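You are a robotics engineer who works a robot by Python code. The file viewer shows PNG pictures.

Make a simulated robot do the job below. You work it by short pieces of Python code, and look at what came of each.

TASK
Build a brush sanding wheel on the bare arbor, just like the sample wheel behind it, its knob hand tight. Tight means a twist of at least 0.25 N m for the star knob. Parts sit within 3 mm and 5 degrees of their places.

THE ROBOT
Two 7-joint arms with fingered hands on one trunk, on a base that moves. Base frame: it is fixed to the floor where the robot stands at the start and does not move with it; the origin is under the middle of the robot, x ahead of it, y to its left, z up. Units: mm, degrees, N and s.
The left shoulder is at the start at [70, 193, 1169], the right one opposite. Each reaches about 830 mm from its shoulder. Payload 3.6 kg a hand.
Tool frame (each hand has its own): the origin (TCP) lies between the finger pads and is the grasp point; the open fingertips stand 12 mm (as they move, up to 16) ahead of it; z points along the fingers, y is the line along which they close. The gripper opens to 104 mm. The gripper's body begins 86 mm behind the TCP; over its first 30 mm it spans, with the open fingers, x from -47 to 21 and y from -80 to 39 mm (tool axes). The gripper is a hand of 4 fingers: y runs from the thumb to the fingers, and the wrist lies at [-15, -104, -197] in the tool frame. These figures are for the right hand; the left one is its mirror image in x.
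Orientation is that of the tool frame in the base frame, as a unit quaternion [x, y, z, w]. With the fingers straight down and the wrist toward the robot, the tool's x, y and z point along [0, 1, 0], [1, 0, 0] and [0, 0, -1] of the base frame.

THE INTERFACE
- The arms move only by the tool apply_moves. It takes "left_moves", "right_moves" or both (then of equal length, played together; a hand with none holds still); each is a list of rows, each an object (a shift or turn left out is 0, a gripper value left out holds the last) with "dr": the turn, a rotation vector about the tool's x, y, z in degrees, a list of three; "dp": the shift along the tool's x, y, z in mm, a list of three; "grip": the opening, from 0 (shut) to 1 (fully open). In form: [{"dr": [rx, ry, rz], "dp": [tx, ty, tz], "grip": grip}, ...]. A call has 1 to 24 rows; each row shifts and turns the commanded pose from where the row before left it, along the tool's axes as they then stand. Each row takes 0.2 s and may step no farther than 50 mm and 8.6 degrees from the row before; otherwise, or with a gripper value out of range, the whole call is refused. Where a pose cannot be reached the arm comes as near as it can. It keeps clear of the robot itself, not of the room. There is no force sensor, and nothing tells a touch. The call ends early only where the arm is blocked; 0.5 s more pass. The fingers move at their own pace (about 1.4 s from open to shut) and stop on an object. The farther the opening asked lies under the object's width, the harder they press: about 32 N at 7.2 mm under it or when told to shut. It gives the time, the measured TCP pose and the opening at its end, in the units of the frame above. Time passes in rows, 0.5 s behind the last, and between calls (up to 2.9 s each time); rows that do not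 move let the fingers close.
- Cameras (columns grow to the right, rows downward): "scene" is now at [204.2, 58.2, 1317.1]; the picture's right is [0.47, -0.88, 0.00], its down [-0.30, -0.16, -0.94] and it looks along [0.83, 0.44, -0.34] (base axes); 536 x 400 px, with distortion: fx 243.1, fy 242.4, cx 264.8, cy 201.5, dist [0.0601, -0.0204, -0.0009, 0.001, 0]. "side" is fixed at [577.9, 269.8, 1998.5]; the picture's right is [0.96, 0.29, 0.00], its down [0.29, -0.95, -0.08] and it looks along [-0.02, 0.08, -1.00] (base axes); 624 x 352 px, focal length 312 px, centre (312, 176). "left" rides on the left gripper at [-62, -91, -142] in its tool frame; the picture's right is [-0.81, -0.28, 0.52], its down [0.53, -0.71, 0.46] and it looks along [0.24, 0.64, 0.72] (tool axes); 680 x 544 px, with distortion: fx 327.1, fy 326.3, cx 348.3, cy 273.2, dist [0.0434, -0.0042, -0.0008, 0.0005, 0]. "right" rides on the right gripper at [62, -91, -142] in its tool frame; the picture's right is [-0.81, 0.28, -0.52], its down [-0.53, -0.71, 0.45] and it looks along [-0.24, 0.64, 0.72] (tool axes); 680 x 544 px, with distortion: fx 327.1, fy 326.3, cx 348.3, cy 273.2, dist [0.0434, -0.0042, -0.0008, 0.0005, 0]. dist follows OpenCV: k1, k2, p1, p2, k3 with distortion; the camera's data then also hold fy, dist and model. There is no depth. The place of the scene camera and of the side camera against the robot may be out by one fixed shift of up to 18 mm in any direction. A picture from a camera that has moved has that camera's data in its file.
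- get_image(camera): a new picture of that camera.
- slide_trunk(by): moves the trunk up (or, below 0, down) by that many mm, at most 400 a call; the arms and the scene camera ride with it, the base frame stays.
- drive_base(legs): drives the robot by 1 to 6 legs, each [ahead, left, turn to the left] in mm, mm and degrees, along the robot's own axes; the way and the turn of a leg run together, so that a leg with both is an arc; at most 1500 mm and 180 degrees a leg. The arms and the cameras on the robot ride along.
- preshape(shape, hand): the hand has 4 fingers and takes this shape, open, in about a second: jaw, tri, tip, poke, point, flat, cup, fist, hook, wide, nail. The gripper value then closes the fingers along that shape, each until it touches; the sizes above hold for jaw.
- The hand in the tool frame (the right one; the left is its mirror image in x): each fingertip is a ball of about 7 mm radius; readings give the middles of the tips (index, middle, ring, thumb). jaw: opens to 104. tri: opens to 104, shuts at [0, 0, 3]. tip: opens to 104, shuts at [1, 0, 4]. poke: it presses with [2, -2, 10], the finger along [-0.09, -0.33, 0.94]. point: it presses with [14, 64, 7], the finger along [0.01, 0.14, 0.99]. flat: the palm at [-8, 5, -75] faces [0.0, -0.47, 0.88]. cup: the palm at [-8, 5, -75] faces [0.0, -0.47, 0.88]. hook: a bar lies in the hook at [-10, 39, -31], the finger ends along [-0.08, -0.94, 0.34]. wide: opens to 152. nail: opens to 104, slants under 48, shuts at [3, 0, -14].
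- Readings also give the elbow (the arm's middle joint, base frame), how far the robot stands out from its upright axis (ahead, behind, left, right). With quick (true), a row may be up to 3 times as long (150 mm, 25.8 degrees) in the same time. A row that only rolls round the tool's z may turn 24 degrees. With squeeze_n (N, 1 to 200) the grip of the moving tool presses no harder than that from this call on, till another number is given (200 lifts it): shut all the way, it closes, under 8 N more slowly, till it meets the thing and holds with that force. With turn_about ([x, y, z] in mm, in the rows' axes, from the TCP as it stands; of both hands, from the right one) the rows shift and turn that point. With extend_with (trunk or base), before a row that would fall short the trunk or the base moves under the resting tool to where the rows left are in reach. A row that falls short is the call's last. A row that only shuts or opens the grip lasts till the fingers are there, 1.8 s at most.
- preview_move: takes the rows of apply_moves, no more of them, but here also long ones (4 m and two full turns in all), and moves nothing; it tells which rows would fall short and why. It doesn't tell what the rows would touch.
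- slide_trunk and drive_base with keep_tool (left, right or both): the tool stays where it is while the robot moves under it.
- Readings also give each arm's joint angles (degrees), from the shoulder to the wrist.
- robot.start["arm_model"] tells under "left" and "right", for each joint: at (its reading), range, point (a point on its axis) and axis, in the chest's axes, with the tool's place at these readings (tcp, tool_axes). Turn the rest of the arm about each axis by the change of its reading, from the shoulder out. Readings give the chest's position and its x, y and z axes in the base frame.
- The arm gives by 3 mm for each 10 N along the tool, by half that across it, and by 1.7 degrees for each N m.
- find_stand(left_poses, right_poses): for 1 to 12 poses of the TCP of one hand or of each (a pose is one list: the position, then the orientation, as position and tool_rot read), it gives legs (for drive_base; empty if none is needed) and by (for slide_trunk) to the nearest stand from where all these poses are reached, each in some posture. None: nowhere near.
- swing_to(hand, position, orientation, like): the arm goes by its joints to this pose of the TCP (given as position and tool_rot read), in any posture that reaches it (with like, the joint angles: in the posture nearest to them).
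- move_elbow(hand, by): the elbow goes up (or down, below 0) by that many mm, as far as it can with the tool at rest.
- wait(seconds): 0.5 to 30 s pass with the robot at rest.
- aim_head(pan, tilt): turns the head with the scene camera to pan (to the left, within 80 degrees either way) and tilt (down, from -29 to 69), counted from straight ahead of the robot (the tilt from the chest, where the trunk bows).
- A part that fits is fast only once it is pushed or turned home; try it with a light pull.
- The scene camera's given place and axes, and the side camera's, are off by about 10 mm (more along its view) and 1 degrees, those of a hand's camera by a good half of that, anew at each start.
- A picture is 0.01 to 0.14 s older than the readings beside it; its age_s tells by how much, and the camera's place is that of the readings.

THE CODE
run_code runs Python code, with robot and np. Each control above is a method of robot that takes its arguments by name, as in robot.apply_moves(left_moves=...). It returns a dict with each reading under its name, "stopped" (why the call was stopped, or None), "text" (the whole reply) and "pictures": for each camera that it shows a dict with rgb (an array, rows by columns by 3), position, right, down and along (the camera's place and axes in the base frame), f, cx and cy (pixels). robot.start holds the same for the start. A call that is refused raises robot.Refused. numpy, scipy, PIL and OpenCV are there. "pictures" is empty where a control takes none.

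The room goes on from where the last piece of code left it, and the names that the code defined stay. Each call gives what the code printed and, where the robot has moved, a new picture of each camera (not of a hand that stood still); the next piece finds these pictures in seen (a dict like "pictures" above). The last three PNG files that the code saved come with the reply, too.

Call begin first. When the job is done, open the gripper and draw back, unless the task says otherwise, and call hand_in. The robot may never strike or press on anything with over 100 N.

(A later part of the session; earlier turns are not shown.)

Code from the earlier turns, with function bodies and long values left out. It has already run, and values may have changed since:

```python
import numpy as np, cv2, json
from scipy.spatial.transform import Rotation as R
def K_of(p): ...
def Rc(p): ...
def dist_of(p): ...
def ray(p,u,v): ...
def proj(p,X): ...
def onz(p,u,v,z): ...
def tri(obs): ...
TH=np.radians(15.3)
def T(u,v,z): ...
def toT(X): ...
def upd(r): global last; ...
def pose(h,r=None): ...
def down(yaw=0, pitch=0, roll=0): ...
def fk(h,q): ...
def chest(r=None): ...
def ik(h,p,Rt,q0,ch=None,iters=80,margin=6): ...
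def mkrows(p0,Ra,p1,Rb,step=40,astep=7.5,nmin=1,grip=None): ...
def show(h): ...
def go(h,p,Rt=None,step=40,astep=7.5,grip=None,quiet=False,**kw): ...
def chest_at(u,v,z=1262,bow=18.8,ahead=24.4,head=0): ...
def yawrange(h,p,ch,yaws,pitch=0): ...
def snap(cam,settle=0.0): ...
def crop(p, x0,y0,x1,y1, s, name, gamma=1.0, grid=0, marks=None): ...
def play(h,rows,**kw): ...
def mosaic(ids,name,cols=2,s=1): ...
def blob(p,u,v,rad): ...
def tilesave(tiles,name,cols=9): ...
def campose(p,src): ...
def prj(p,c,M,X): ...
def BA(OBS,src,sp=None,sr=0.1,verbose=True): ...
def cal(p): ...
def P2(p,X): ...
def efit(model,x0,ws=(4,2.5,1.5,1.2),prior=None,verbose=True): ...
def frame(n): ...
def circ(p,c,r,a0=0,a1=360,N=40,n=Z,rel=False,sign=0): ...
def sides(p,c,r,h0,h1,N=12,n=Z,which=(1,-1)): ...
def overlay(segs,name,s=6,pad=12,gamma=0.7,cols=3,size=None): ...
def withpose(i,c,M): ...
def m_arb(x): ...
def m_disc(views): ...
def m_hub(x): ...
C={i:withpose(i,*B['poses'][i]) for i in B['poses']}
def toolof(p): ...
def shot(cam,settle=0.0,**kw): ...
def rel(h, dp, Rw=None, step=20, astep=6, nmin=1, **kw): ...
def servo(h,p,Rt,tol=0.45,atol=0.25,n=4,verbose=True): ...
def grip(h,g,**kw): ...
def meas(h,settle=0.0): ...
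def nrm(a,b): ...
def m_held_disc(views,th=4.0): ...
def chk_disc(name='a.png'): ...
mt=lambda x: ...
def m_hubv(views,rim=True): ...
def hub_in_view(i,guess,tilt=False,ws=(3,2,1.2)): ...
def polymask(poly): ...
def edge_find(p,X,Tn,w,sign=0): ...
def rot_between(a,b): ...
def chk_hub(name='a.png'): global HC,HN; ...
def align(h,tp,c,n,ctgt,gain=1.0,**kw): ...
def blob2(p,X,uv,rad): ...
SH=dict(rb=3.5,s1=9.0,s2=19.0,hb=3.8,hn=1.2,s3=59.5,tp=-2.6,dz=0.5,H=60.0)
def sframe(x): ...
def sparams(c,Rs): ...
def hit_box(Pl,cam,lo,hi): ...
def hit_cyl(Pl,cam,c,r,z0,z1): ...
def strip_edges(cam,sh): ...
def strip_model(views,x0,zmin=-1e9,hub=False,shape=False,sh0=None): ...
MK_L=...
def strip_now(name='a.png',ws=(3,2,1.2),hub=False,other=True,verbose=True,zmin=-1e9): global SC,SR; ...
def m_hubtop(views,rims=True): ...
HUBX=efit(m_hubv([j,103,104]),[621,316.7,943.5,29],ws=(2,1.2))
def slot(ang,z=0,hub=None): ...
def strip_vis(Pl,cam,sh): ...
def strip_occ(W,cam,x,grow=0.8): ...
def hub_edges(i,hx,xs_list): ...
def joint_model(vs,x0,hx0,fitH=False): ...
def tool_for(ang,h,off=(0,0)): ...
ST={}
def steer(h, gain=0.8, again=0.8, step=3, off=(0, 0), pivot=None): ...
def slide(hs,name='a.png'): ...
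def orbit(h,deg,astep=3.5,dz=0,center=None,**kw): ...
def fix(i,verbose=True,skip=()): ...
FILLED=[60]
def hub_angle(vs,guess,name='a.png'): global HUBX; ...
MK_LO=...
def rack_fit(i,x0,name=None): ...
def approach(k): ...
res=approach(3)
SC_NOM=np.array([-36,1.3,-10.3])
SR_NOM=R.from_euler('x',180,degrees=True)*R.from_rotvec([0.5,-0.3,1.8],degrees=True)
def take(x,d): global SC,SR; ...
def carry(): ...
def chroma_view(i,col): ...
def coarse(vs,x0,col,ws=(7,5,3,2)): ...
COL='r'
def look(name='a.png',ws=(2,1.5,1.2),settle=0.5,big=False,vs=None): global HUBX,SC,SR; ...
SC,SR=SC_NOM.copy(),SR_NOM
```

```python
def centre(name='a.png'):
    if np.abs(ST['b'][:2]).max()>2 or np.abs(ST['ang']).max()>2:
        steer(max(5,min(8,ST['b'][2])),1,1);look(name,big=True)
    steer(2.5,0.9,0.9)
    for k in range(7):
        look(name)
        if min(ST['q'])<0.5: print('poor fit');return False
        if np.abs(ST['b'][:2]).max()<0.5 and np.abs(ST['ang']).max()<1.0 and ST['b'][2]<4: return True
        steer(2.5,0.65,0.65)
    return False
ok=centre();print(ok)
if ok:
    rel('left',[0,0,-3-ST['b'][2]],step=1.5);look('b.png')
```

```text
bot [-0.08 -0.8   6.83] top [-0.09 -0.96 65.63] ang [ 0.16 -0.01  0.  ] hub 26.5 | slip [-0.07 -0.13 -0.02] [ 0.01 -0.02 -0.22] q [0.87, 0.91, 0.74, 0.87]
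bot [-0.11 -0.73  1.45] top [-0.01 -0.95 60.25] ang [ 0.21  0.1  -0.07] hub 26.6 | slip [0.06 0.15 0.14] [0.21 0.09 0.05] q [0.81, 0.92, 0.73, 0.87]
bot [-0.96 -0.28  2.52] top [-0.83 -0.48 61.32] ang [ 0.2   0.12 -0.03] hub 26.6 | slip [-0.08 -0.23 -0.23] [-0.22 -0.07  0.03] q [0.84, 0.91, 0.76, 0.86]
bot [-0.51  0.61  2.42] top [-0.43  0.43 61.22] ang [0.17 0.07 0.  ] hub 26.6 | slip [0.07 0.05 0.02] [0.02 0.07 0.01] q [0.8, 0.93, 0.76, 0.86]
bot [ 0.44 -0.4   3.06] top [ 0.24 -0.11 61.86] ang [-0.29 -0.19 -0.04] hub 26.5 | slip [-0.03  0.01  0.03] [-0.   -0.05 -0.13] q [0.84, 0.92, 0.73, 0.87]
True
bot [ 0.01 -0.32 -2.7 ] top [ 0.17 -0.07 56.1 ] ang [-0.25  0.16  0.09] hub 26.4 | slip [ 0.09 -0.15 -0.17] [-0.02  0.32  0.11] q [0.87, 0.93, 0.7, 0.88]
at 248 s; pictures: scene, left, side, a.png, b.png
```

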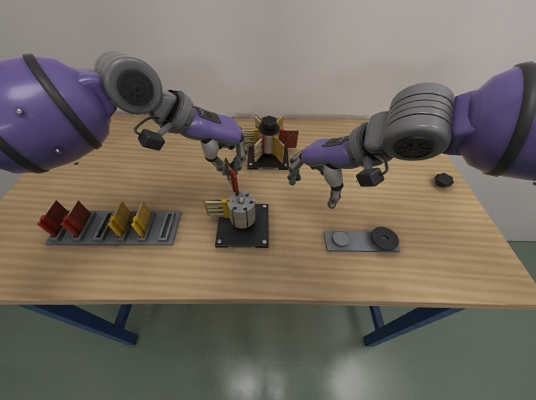

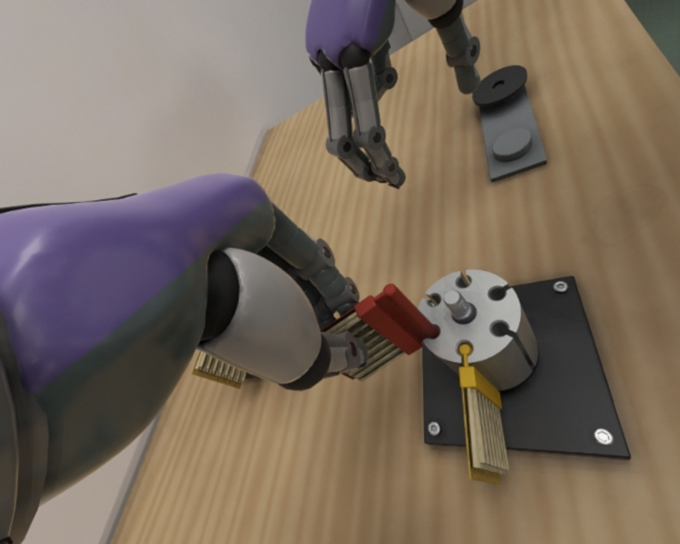

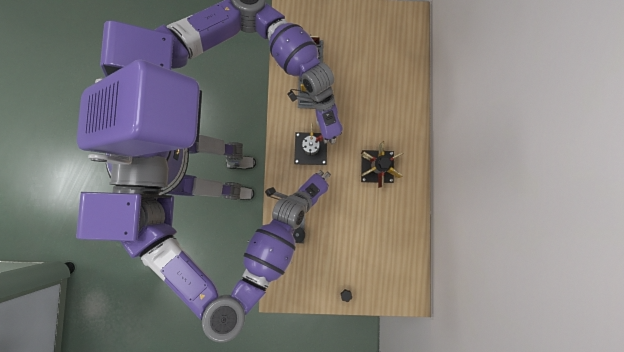

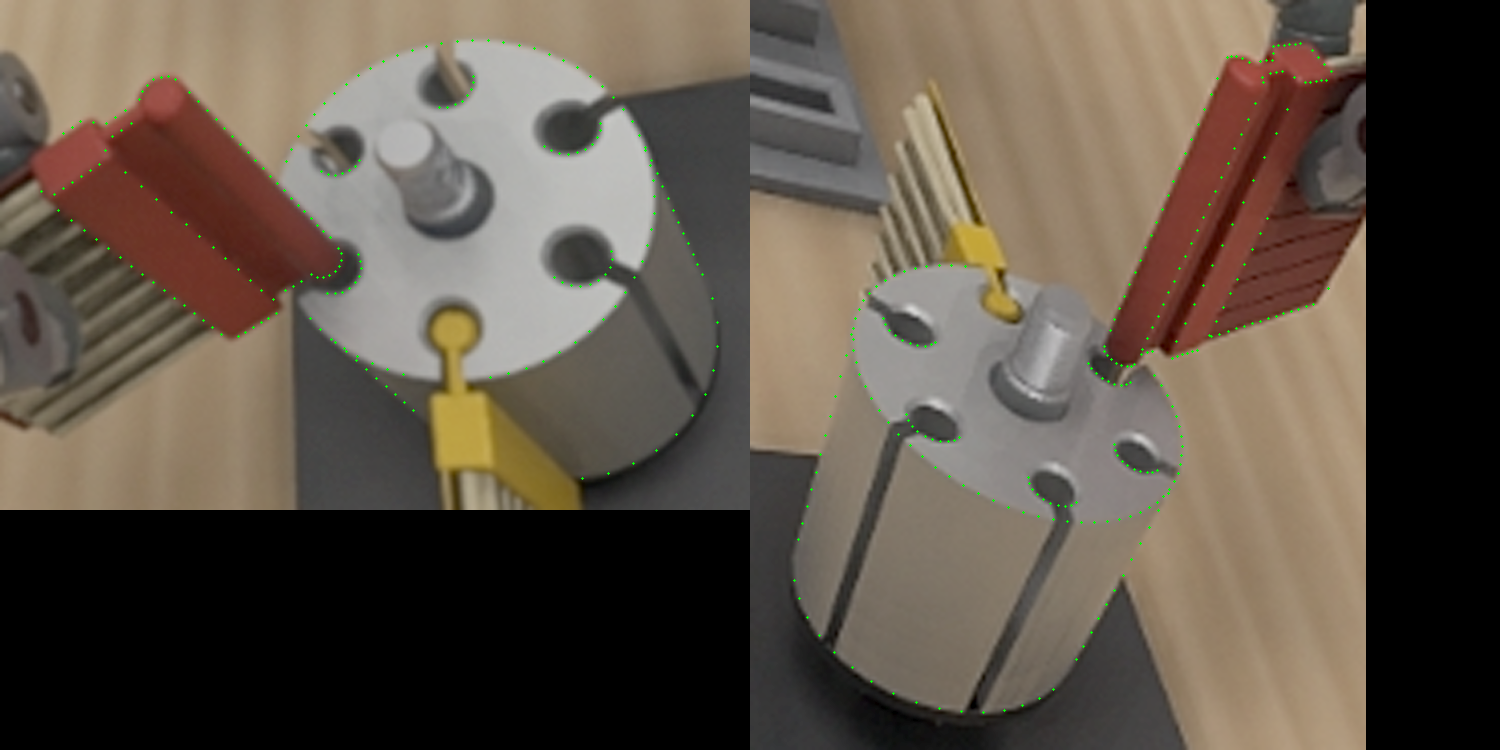

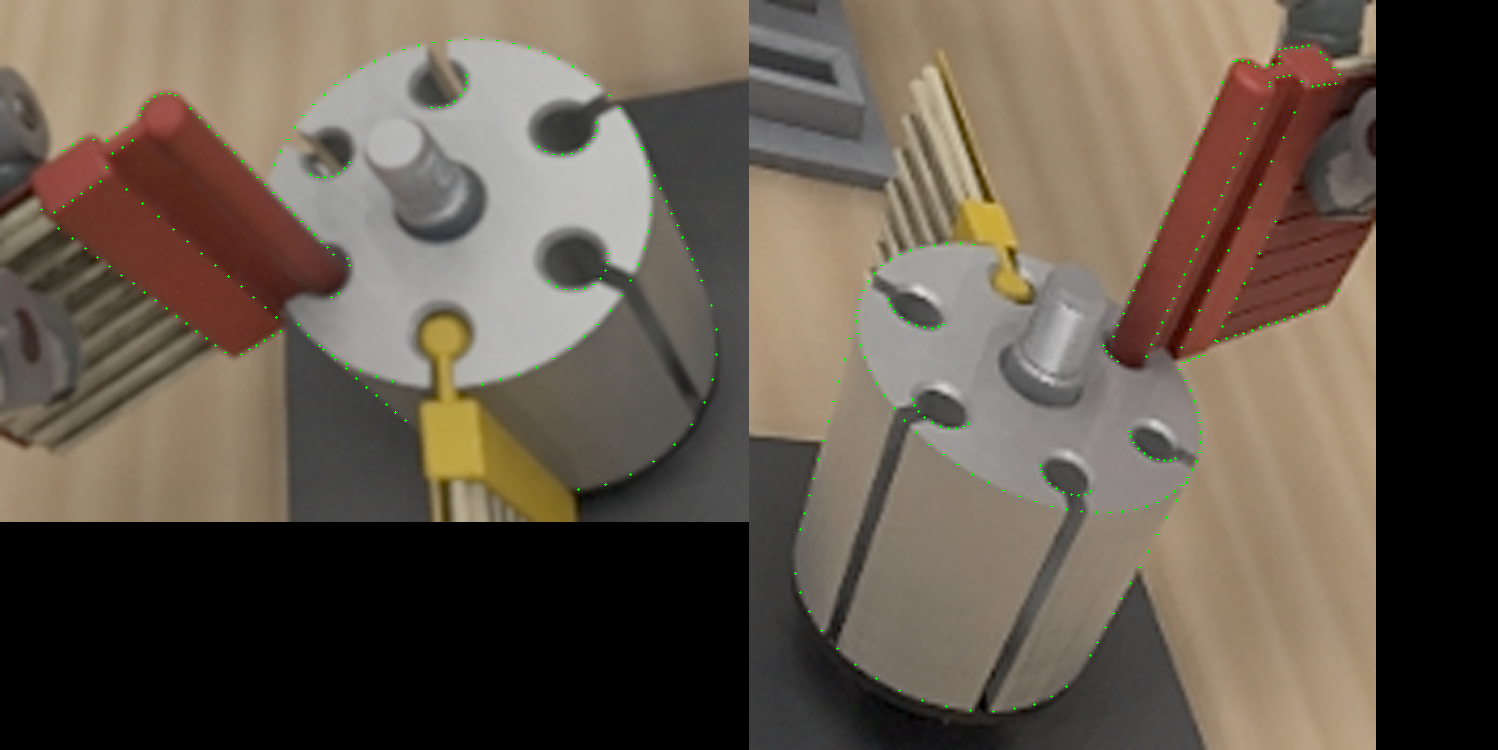

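```python
def seat():
    if not slide([-9,-20,-32,-44,-54]): return False
    rel('left',[0,0,-(ST['t'][2]+1.8)],step=1.3)
    look('a.png')
    if ST['t'][2]>0.5: print('not home');return False
    grip('left',0.12)
    i=shot('left',0.5,verbose=False);C[i]['mask']=MK_LO;j=shot('right',verbose=False)
    x0=np.r_[toT(slot(HUBX[3],-1)),HUBX[3]+1,0,0]
    m=joint_model([i,j],x0,HUBX);xx=efit(m,np.r_[x0,HUBX[3],np.zeros(6)],ws=(2,1.5,1.2),prior=[3,3,3,2,2,2,3]+[0.3]*6,verbose=False);overlay(m(xx),'b.png',size=750)
    HUBX[3]=xx[6];e=xx[:3]-toT(slot(xx[6]));print('seated: top offset',e,'yaw %.1f'%(xx[3]-xx[6]),'hub %.1f'%xx[6])
    return e[2]<0.3
ok=seat();print(ok)
```

```text
bot [-0.27 -0.23 -8.75] top [ 0.33  0.99 50.03] ang [-1.19  0.57 -1.26] hub 26.6 | slip [-0.   -1.12 -0.32] [-0.78  0.47 -1.27] q [0.84, 0.87, 0.75, 0.86]
bot [ -0.54  -0.22 -19.88] top [ 0.37  0.84 38.9 ] ang [-1.04  0.87 -1.07] hub 27.2 | slip [ 0.02  0.11 -0.18] [-0.36  0.26  0.47] q [0.83, 0.91, 0.75, 0.86]
bot [ -0.58  -0.23 -33.7 ] top [-0.25  0.27 25.09] ang [-0.49  0.32 -1.32] hub 27.6 | slip [-0.17 -0.43  0.08] [-0.05 -0.08 -0.3 ] q [0.76, 0.93, 0.79, 0.87]
bot [ -0.17  -0.57 -43.  ] top [-0.    0.2  15.79] ang [-0.75  0.16 -0.6 ] hub 28.2 | slip [-0.01  0.4   0.39] [-0.34 -0.21  0.78] q [0.75, 0.92, 0.82, 0.85]
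bot [ -0.35  -0.56 -54.91] top [-0.21 -0.43  3.89] ang [-0.13  0.14 -0.42] hub 28.1 | slip [ 0.12  0.01 -0.04] [0.23 0.19 0.07] q [0.78, 0.95, 0.79, 0.88]
bot [ -0.4   -0.44 -59.57] top [-0.31 -0.43 -0.77] ang [-0.02  0.09 -0.49] hub 28.1 | slip [0.06 0.06 0.13] [ 0.23  0.03 -0.08] q [0.78, 0.92, 0.83, 0.88]
  gap 10.1 [[-8.9, 13.0, 3.0], [8.9, 12.7, 3.6], [24.9, -6.2, -56.8], [0.7, -13.5, 2.3]]
seated: top offset [ 0.47 -0.72 -0.62] yaw 2.6 hub 28.0
True
at 260 s; pictures: scene, left, side, a.png, b.png
```

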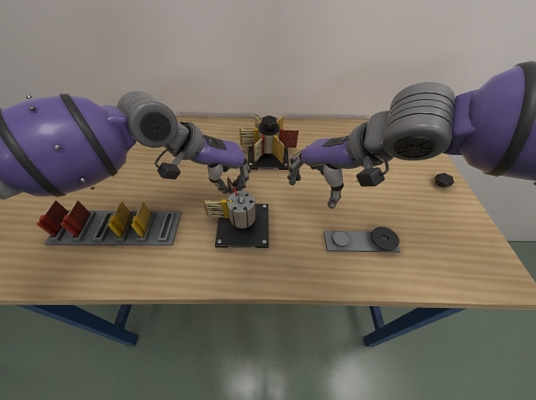

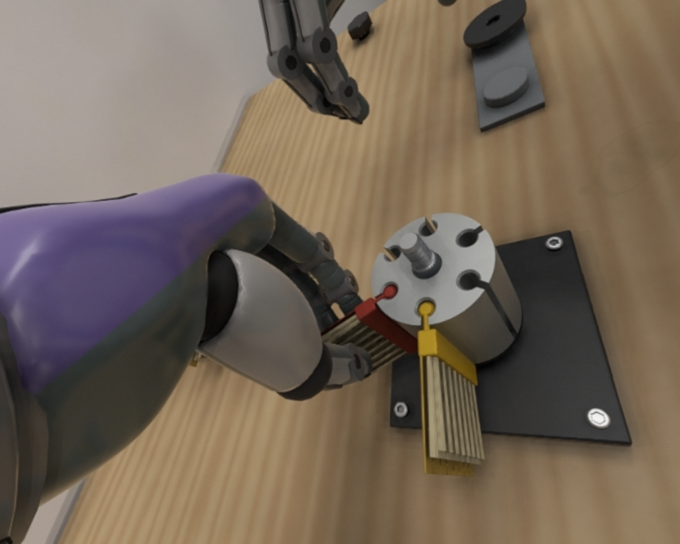

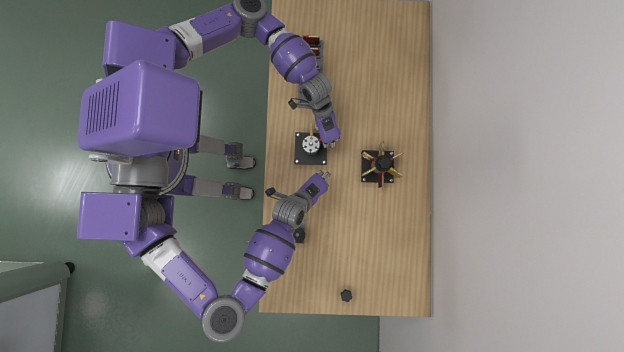

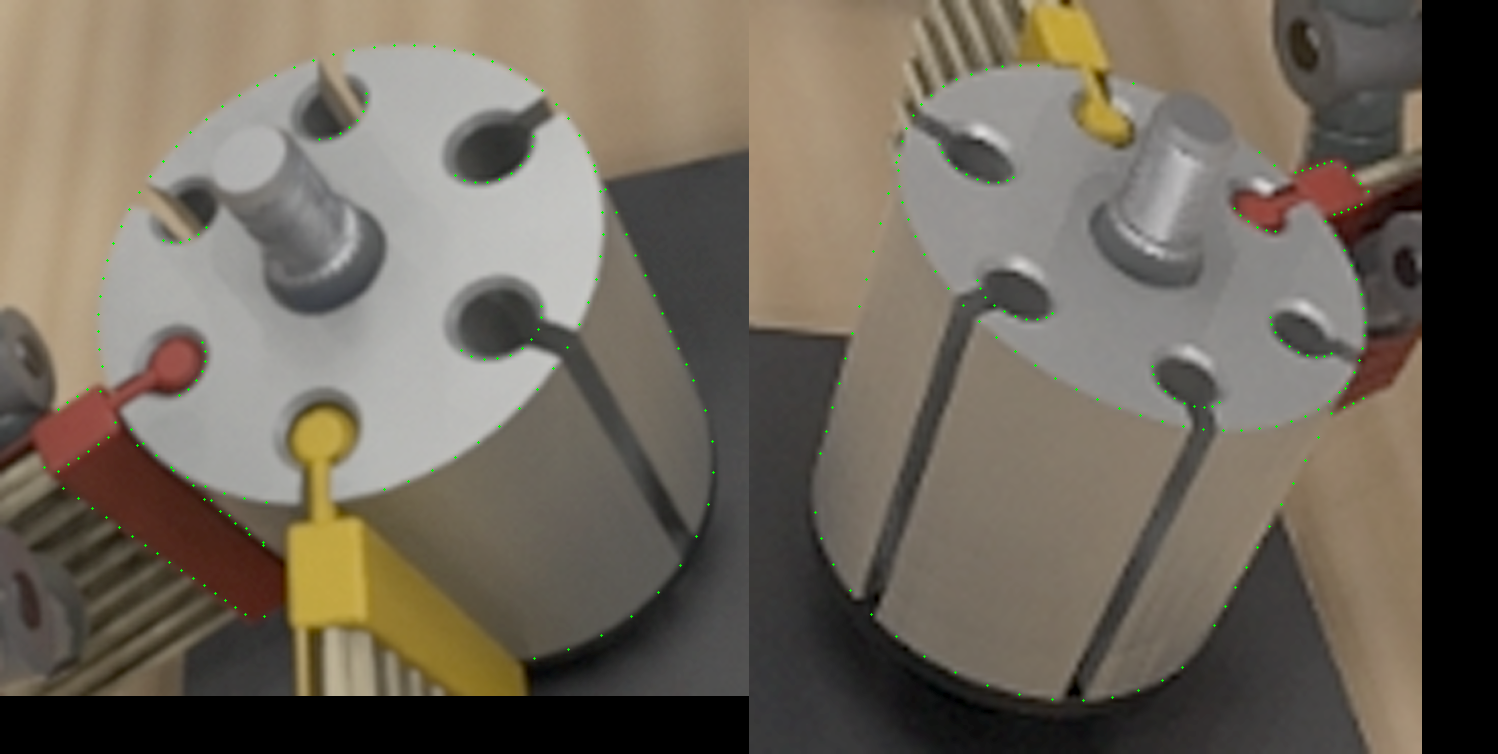

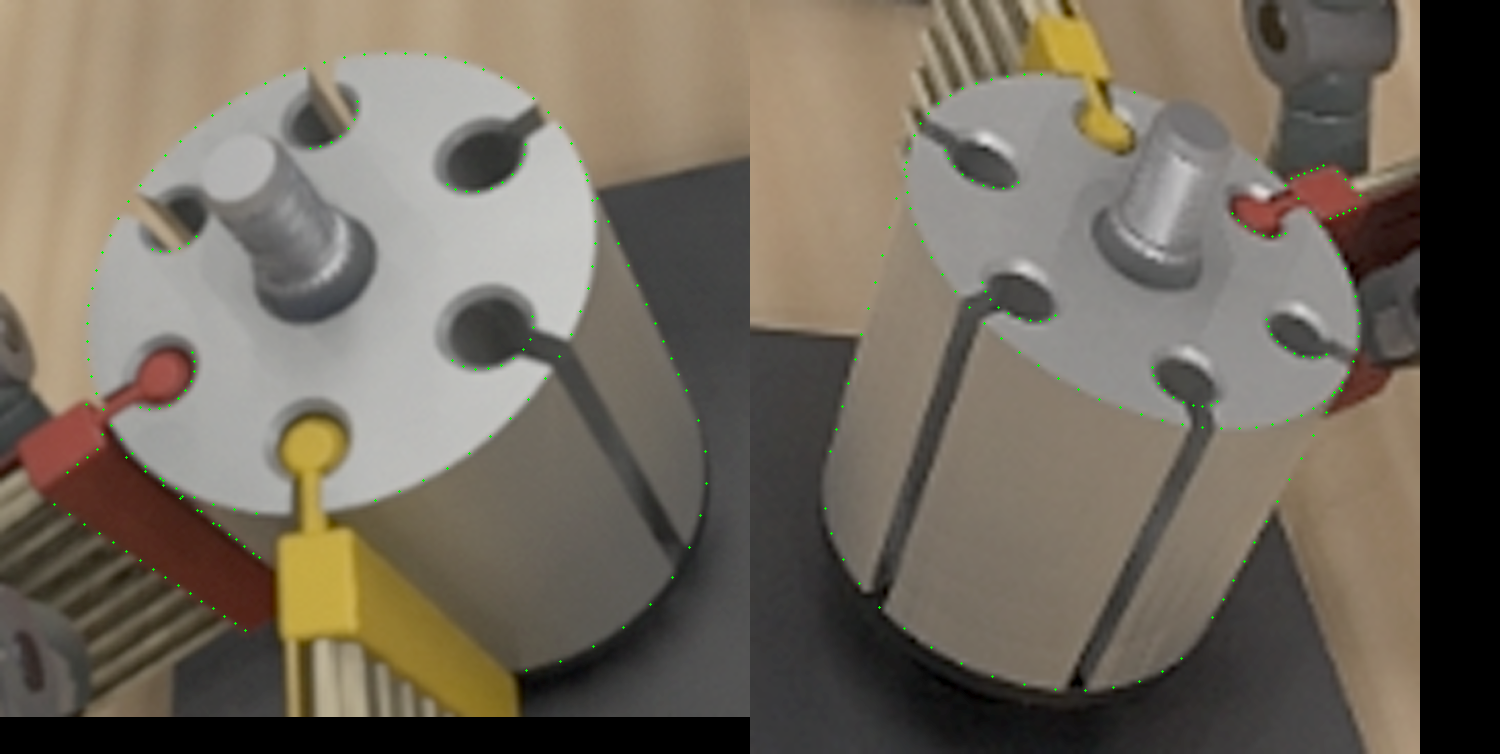

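```python
def index(target=29.0,lag=7.0):
    global FILLED
    orbit('left',60+target-HUBX[3]+lag)
    grip('left',0.18)
    rel('left',[0,0,60],step=10)
    FILLED=[60]+[a+60 for a in FILLED]
    i=shot('left',0.5,verbose=False);C[i]['mask']=MK_LO;j=shot('right',verbose=False)
    return hub_angle([i,j],[target-6,target-2,target+2,target+6],'b.png')
index()
res=approach(1)
```

```text
gap 16.1 [[-8.9, 16.5, 3.4], [8.4, 15.5, 2.7], [24.8, -7.1, -56.2], [1.1, -17.3, 2.7]]
hub angle 26.1 score 1.80 [-0.21 -0.21 -0.15 -0.07 -0.26  0.22]
strip [579.33 537.28 914.13   2.67  -2.72  -1.92] to go [ -1.09  -1.19 -31.54]
strip [579.11 536.93 914.21   1.85  -0.1   -0.73] to go [ -0.53   0.16 -18.81]
strip [578.63 537.1  914.19   1.05  -0.12  -1.73] to go [-0.95  1.44 -1.21]
left T [615.54 535.97 904.2 ] yaw -89.8 z [-0.002, 0.002, -1.0] gap 16.2 q [66.8, 60.8, -58.6, 84.9, 107.9, -71.7, -78.4] t 276.3
at 276 s; pictures: scene, left, side, b.png, a.png
```

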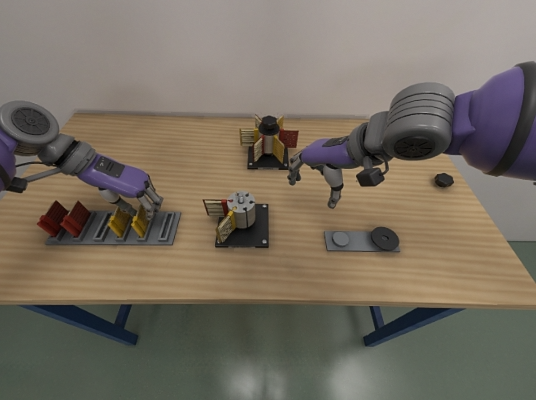

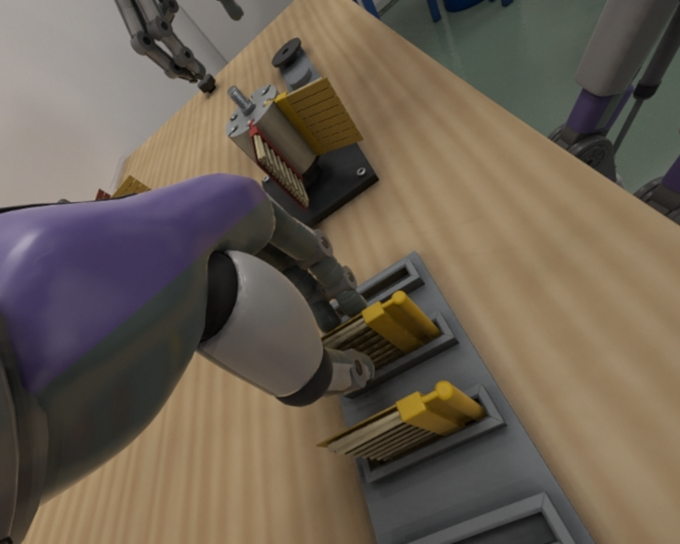

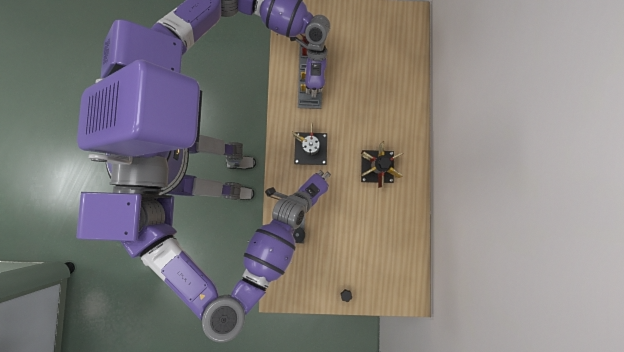

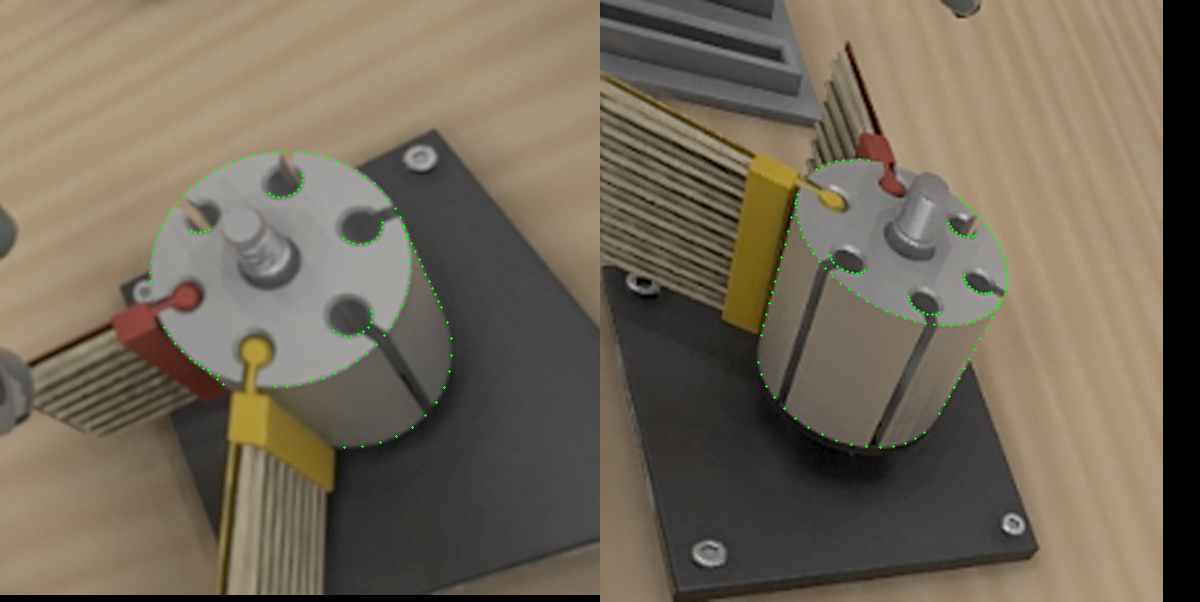

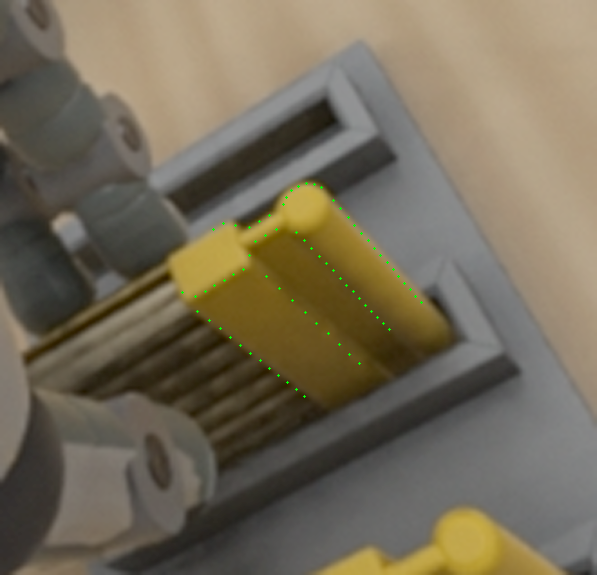

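```python
SC_NOM=np.array([-35.5,2.0,-10.6]);SR_NOM=R.from_euler('x',180,degrees=True)*R.from_rotvec([1.5,0,2.2],degrees=True)
def take(x,d):
    global SC,SR
    if np.linalg.norm(d)>1.0: rel('left',d*0.8)
    grip('left',0.0,squeeze_n=18)
    upd(robot.wait(seconds=0.6))
    rel('left',[0,0,18],step=3);rel('left',[0,0,102],step=17)
    SC,SR=SC_NOM.copy(),SR_NOM
def carry():
    p,Rt=tool_for(HUBX[3],32)
    go('left',p,Rt,step=20,astep=4,quiet=True)
    p,Rt=tool_for(HUBX[3],12)
    go('left',p,Rt,step=6,astep=4,quiet=True)
    look('a.png',big=True)
COL='y';take(*res);carry()
```

```text
gap 0.0 [[-8.8, 8.4, 4.0], [9.1, 9.0, 4.2], [25.1, -6.8, -57.0], [0.0, -7.9, 4.2]]
bot [-1.1   2.34 12.21] top [-1.66  1.21 71.  ] ang [ 1.12 -0.51 -3.11] hub 25.9 | slip [-0.64 -0.53 -0.16] [ 1.11 -0.4  -3.2 ] q [0.84, 0.94, 0.73, 0.86]
at 286 s; pictures: scene, left, side, a.png
```

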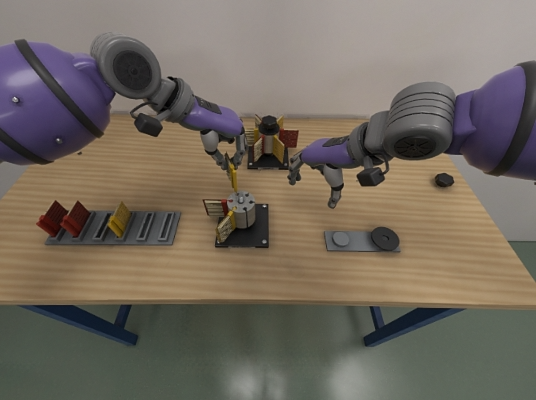

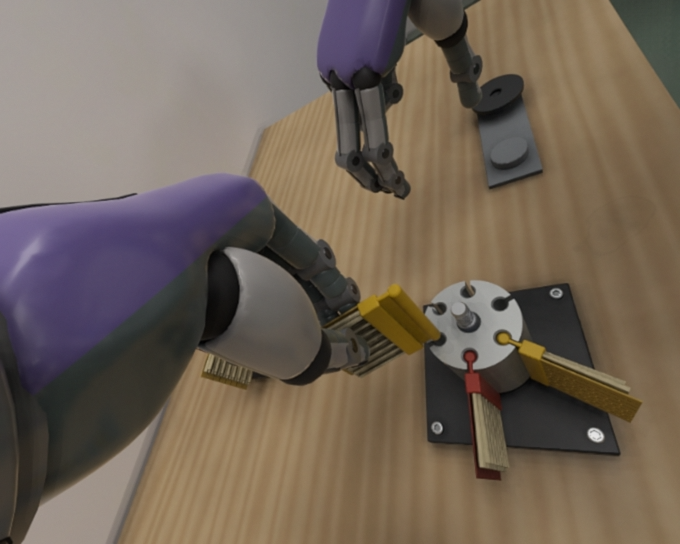

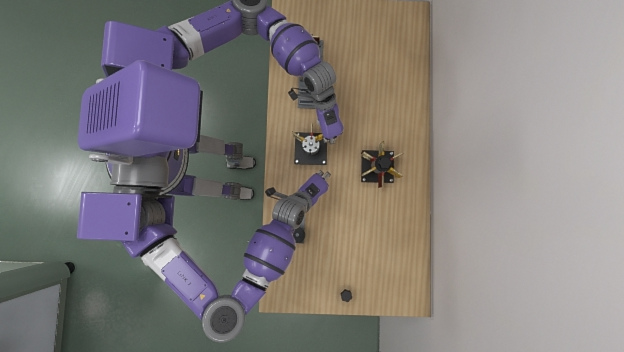

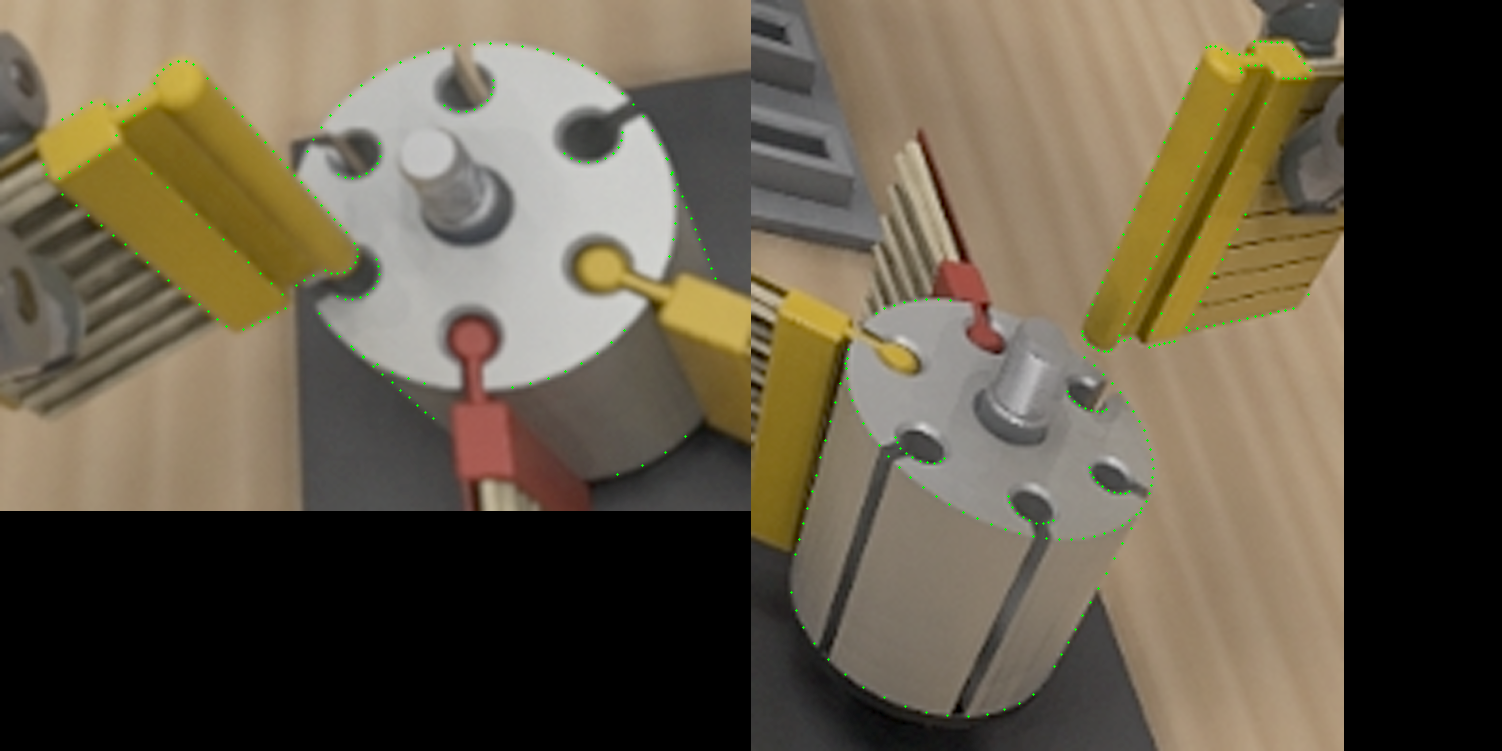

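```python
def insert():
    if not centre(): print('not centred');return False
    h0=ST['b'][2];rel('left',[0,0,-3-h0],step=1.5);look('a.png')
    if ST['b'][2]>-1.5 or np.abs(ST['slip']).max()>1.2 or np.abs(ST['rslip']).max()>2: print('did not enter');return False
    return seat()
print(insert())
```

```text
bot [-1.16  0.15  8.78] top [-1.1   0.44 67.57] ang [-0.29  0.06 -0.49] hub 26.0 | slip [0.07 0.15 0.19] [0.06 0.01 0.06] q [0.87, 0.94, 0.72, 0.85]
bot [ 0.93 -0.8   1.68] top [ 0.45 -0.96 60.48] ang [ 0.15 -0.47  1.85] hub 26.1 | slip [-0.47  1.07  0.48] [-0.07 -0.32  1.95] q [0.86, 0.92, 0.71, 0.88]
bot [ 0.2  -1.84  2.17] top [-0.04 -1.42 60.97] ang [-0.42 -0.23  2.32] hub 26.1 | slip [-0.31  0.83  0.22] [-0.34 -0.45  1.45] q [0.83, 0.92, 0.73, 0.87]
bot [ 0.05 -0.4   2.7 ] top [-0.37 -0.48 61.5 ] ang [ 0.07 -0.41  0.95] hub 25.9 | slip [0.05 0.04 0.05] [0.07 0.07 0.01] q [0.85, 0.92, 0.71, 0.87]
bot [-0.3  -0.04 -2.7 ] top [-0.37  0.34 56.1 ] ang [-0.37 -0.07  1.16] hub 26.3 | slip [ 0.08  0.12 -0.24] [-0.4   0.34  0.53] q [0.84, 0.91, 0.7, 0.87]
bot [-0.26 -0.18 -9.11] top [ 0.08 -0.25 49.69] ang [0.06 0.33 0.01] hub 26.5 | slip [ 0.11 -0.23  0.2 ] [ 0.3  -0.03 -0.45] q [0.78, 0.93, 0.71, 0.84]
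bot [ -0.11  -0.49 -19.08] top [-0.04 -0.27 39.72] ang [-0.21  0.07 -0.4 ] hub 27.1 | slip [-0.11 -0.15 -0.35] [-0.32  0.08  0.16] q [0.82, 0.93, 0.76, 0.87]
bot [ -0.35  -0.39 -32.53] top [-0.62  0.36 26.27] ang [-0.73 -0.26 -0.11] hub 27.1 | slip [-0.08  0.11  0.21] [-0.42 -0.27  0.22] q [0.73, 0.93, 0.78, 0.89]
bot [ -1.02  -0.07 -43.38] top [-0.89  0.08 15.42] ang [-0.14  0.12 -0.17] hub 27.3 | slip [-0.04  0.11  0.05] [0.07 0.2  0.21] q [0.66, 0.95, 0.85, 0.88]
bot [ -0.31   0.17 -54.28] top [-0.07 -0.13  4.52] ang [ 0.3   0.24 -0.2 ] hub 27.5 | slip [ 0.23  0.05 -0.11] [0.29 0.09 0.09] q [0.65, 0.95, 0.86, 0.89]
bot [ -1.08   0.47 -59.64] top [-0.25 -0.15 -0.85] ang [ 0.6   0.82 -1.23] hub 27.2 | slip [-0.06 -0.45 -0.23] [ 0.27  0.58 -1.2 ] q [0.59, 0.96, 0.94, 0.91]
  gap 12.2 [[-8.3, 14.4, 4.3], [8.4, 13.0, 4.0], [24.5, -7.1, -55.6], [-0.1, -14.0, 2.9]]
seated: top offset [-0.01  0.34 -0.89] yaw -2.3 hub 27.3
True
at 305 s; pictures: scene, left, side, a.png, b.png
```

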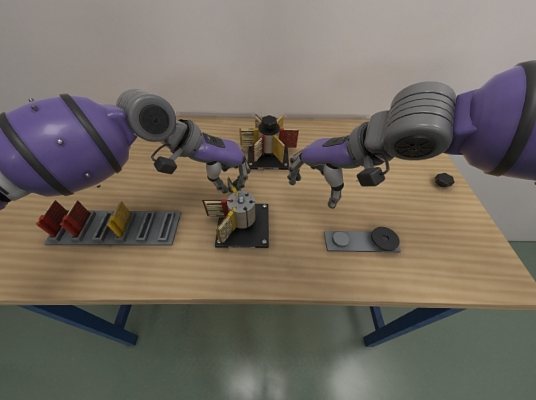

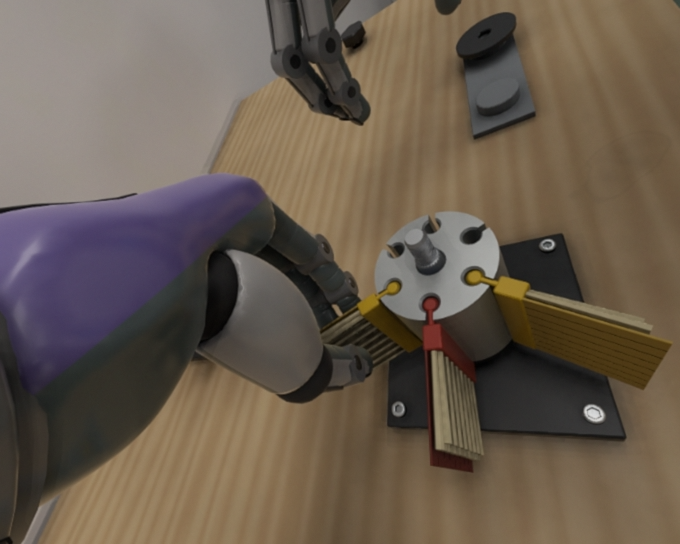

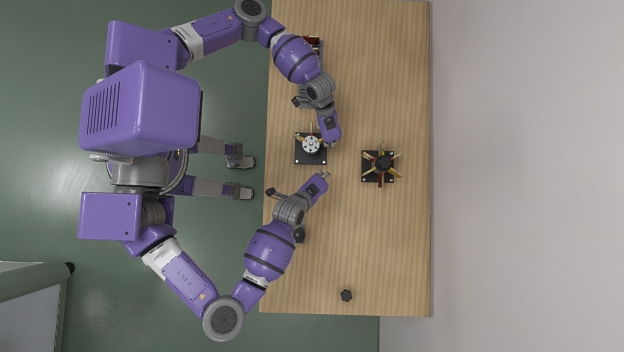

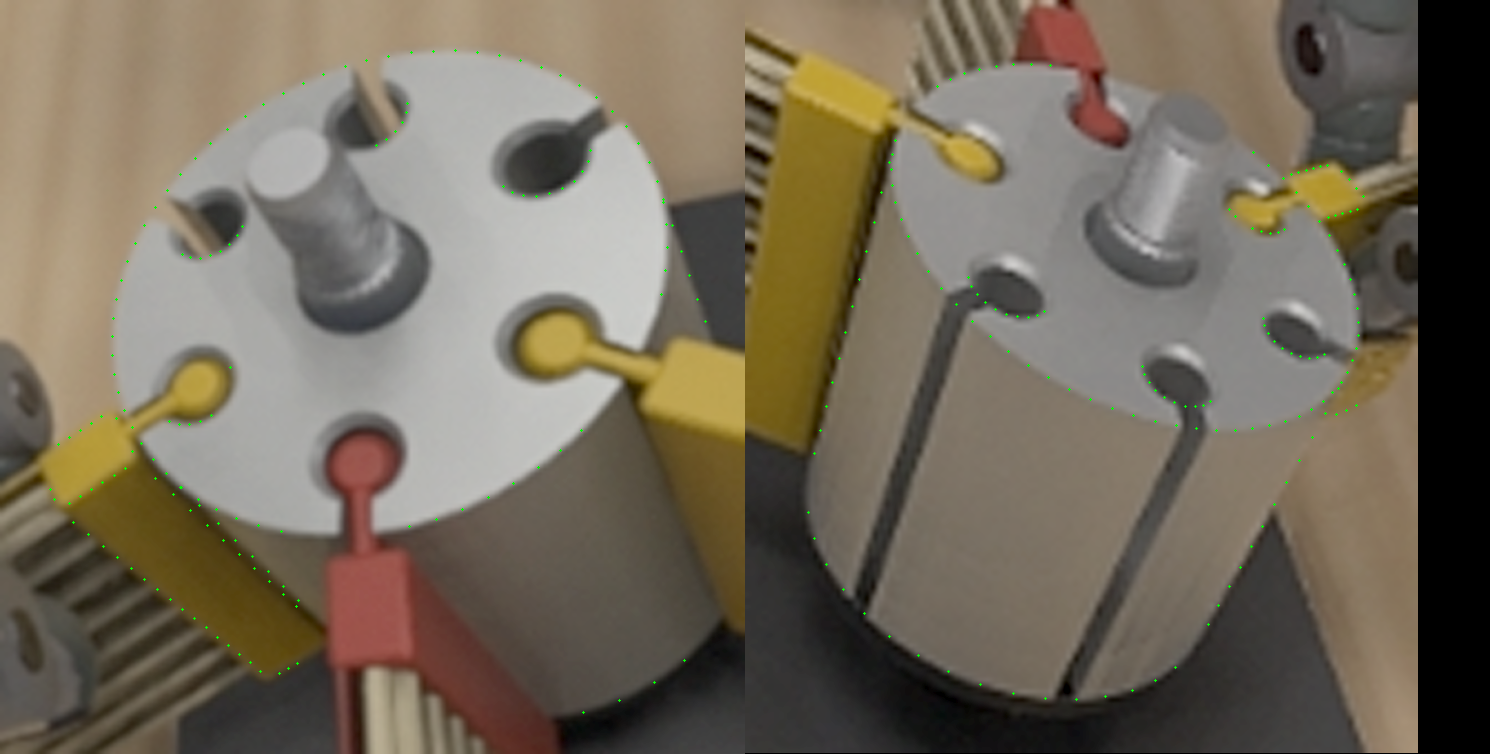

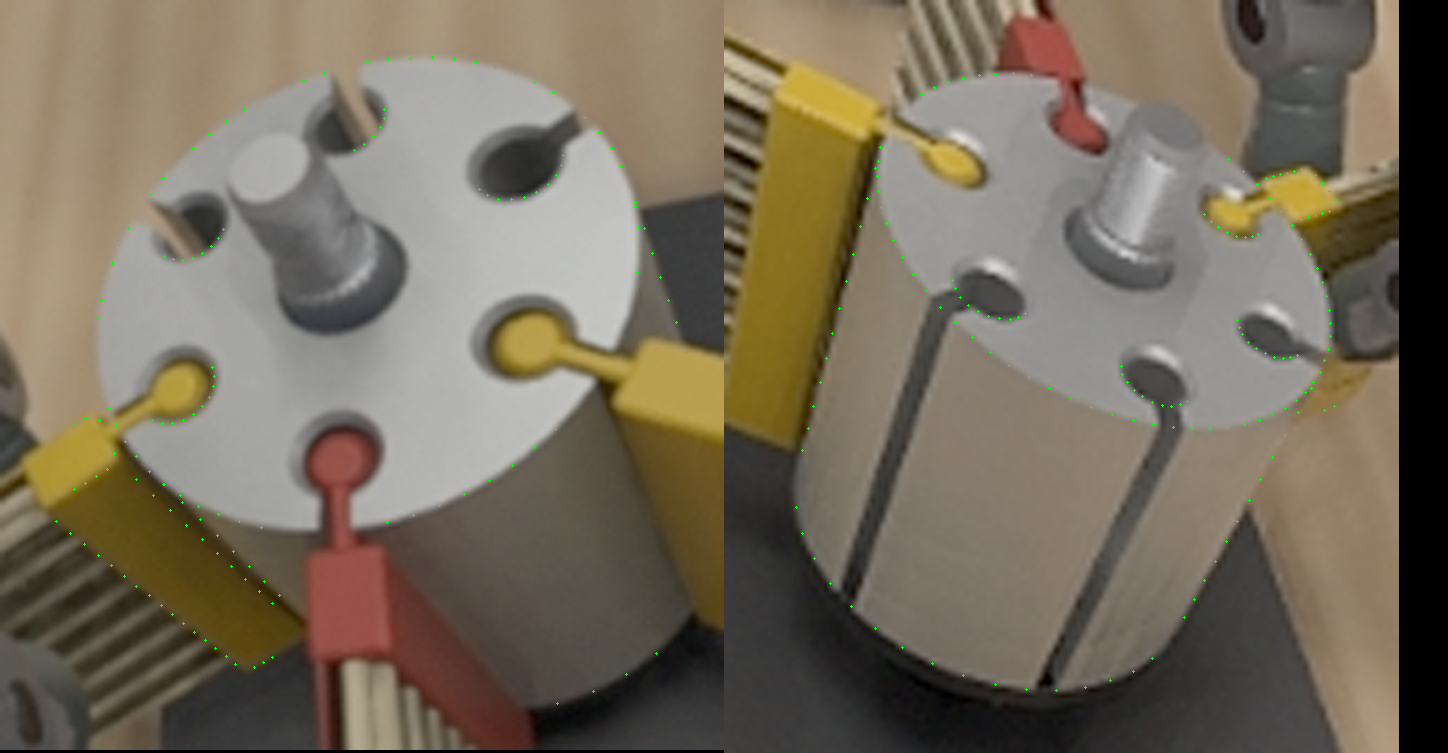

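```python
index(29,8.0)
res=approach(4)
```

```text
gap 17.9 [[-9.2, 16.4, 4.4], [8.1, 15.7, 4.0], [24.4, -7.3, -55.4], [0.5, -17.0, 3.2]]
hub angle 29.6 score 1.85 [-0.11 -0.36 -0.18 -0.08 -0.32  0.22]
strip [578.46 675.66 914.13   0.79   0.09  -0.08] to go [  0.39  -0.2  -30.58]
strip [578.79 673.26 912.88   0.55  -0.03   0.06] to go [  0.66  -1.38 -21.89]
strip [577.72 675.76 913.99   0.53   0.01  -0.84] to go [-0.76 -0.11  0.47]
left T [614.43 675.51 903.1 ] yaw -90.0 z [0.004, -0.001, -1.0] gap 17.9 q [66.3, 61.3, -50.4, 59.1, 109.9, -87.3, -101.8] t 321.6
at 322 s; pictures: scene, left, side, b.png, a.png
```

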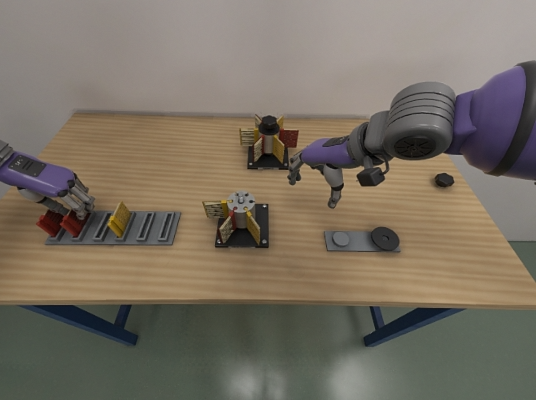

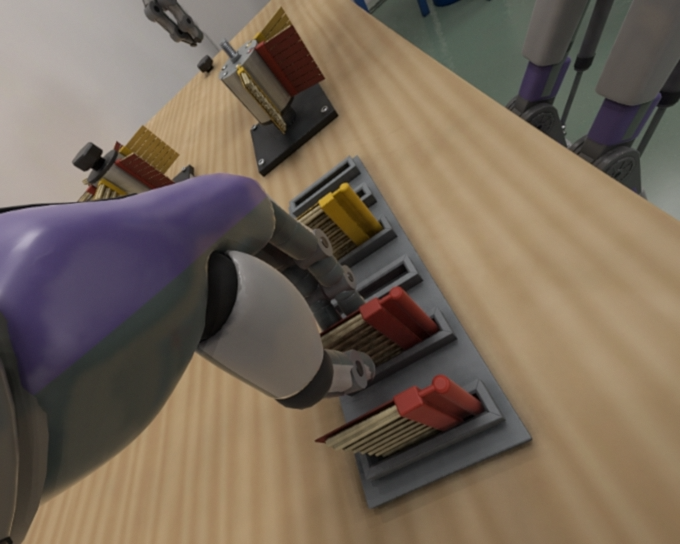

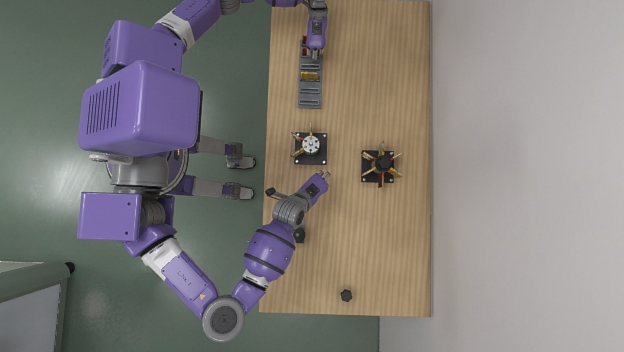

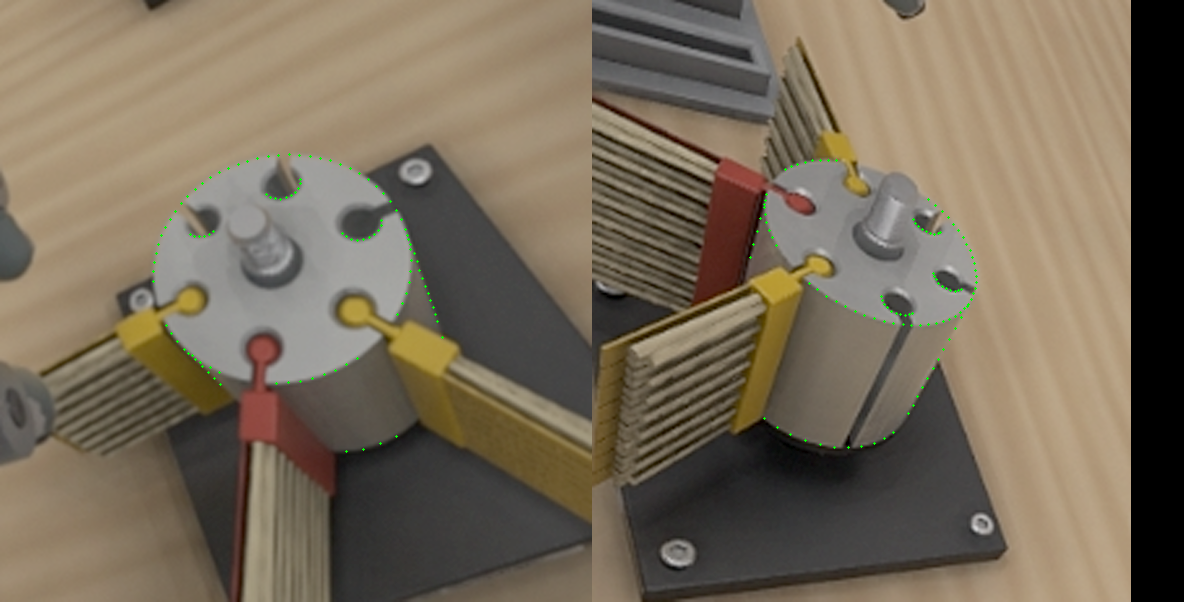

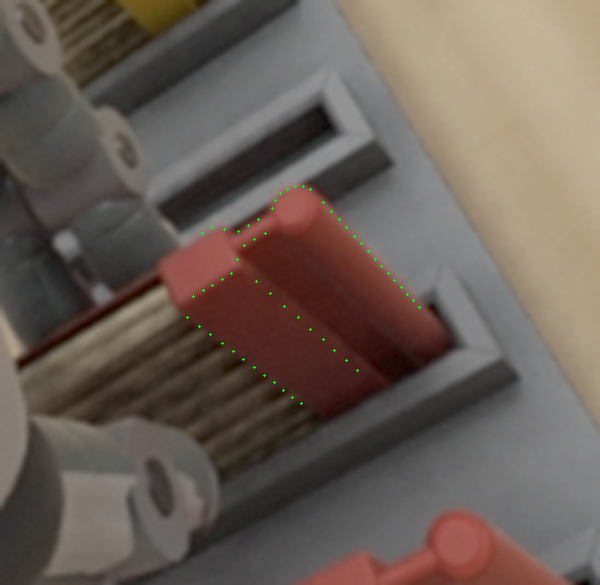

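```python
COL='r';take(*res);carry()
```

```text
gap 0.3 [[-8.8, 8.3, 4.2], [8.6, 7.7, 4.9], [24.4, -7.3, -55.4], [0.4, -8.9, 2.6]]
bot [-1.95 -5.14 10.44] top [-1.17 -3.51 69.21] ang [-1.55  0.83  5.5 ] hub 29.4 | slip [-2.47  3.2  -0.35] [-1.51  1.27  5.56] q [0.89, 0.95, 0.74, 0.88]
at 332 s; pictures: scene, left, side, a.png
```

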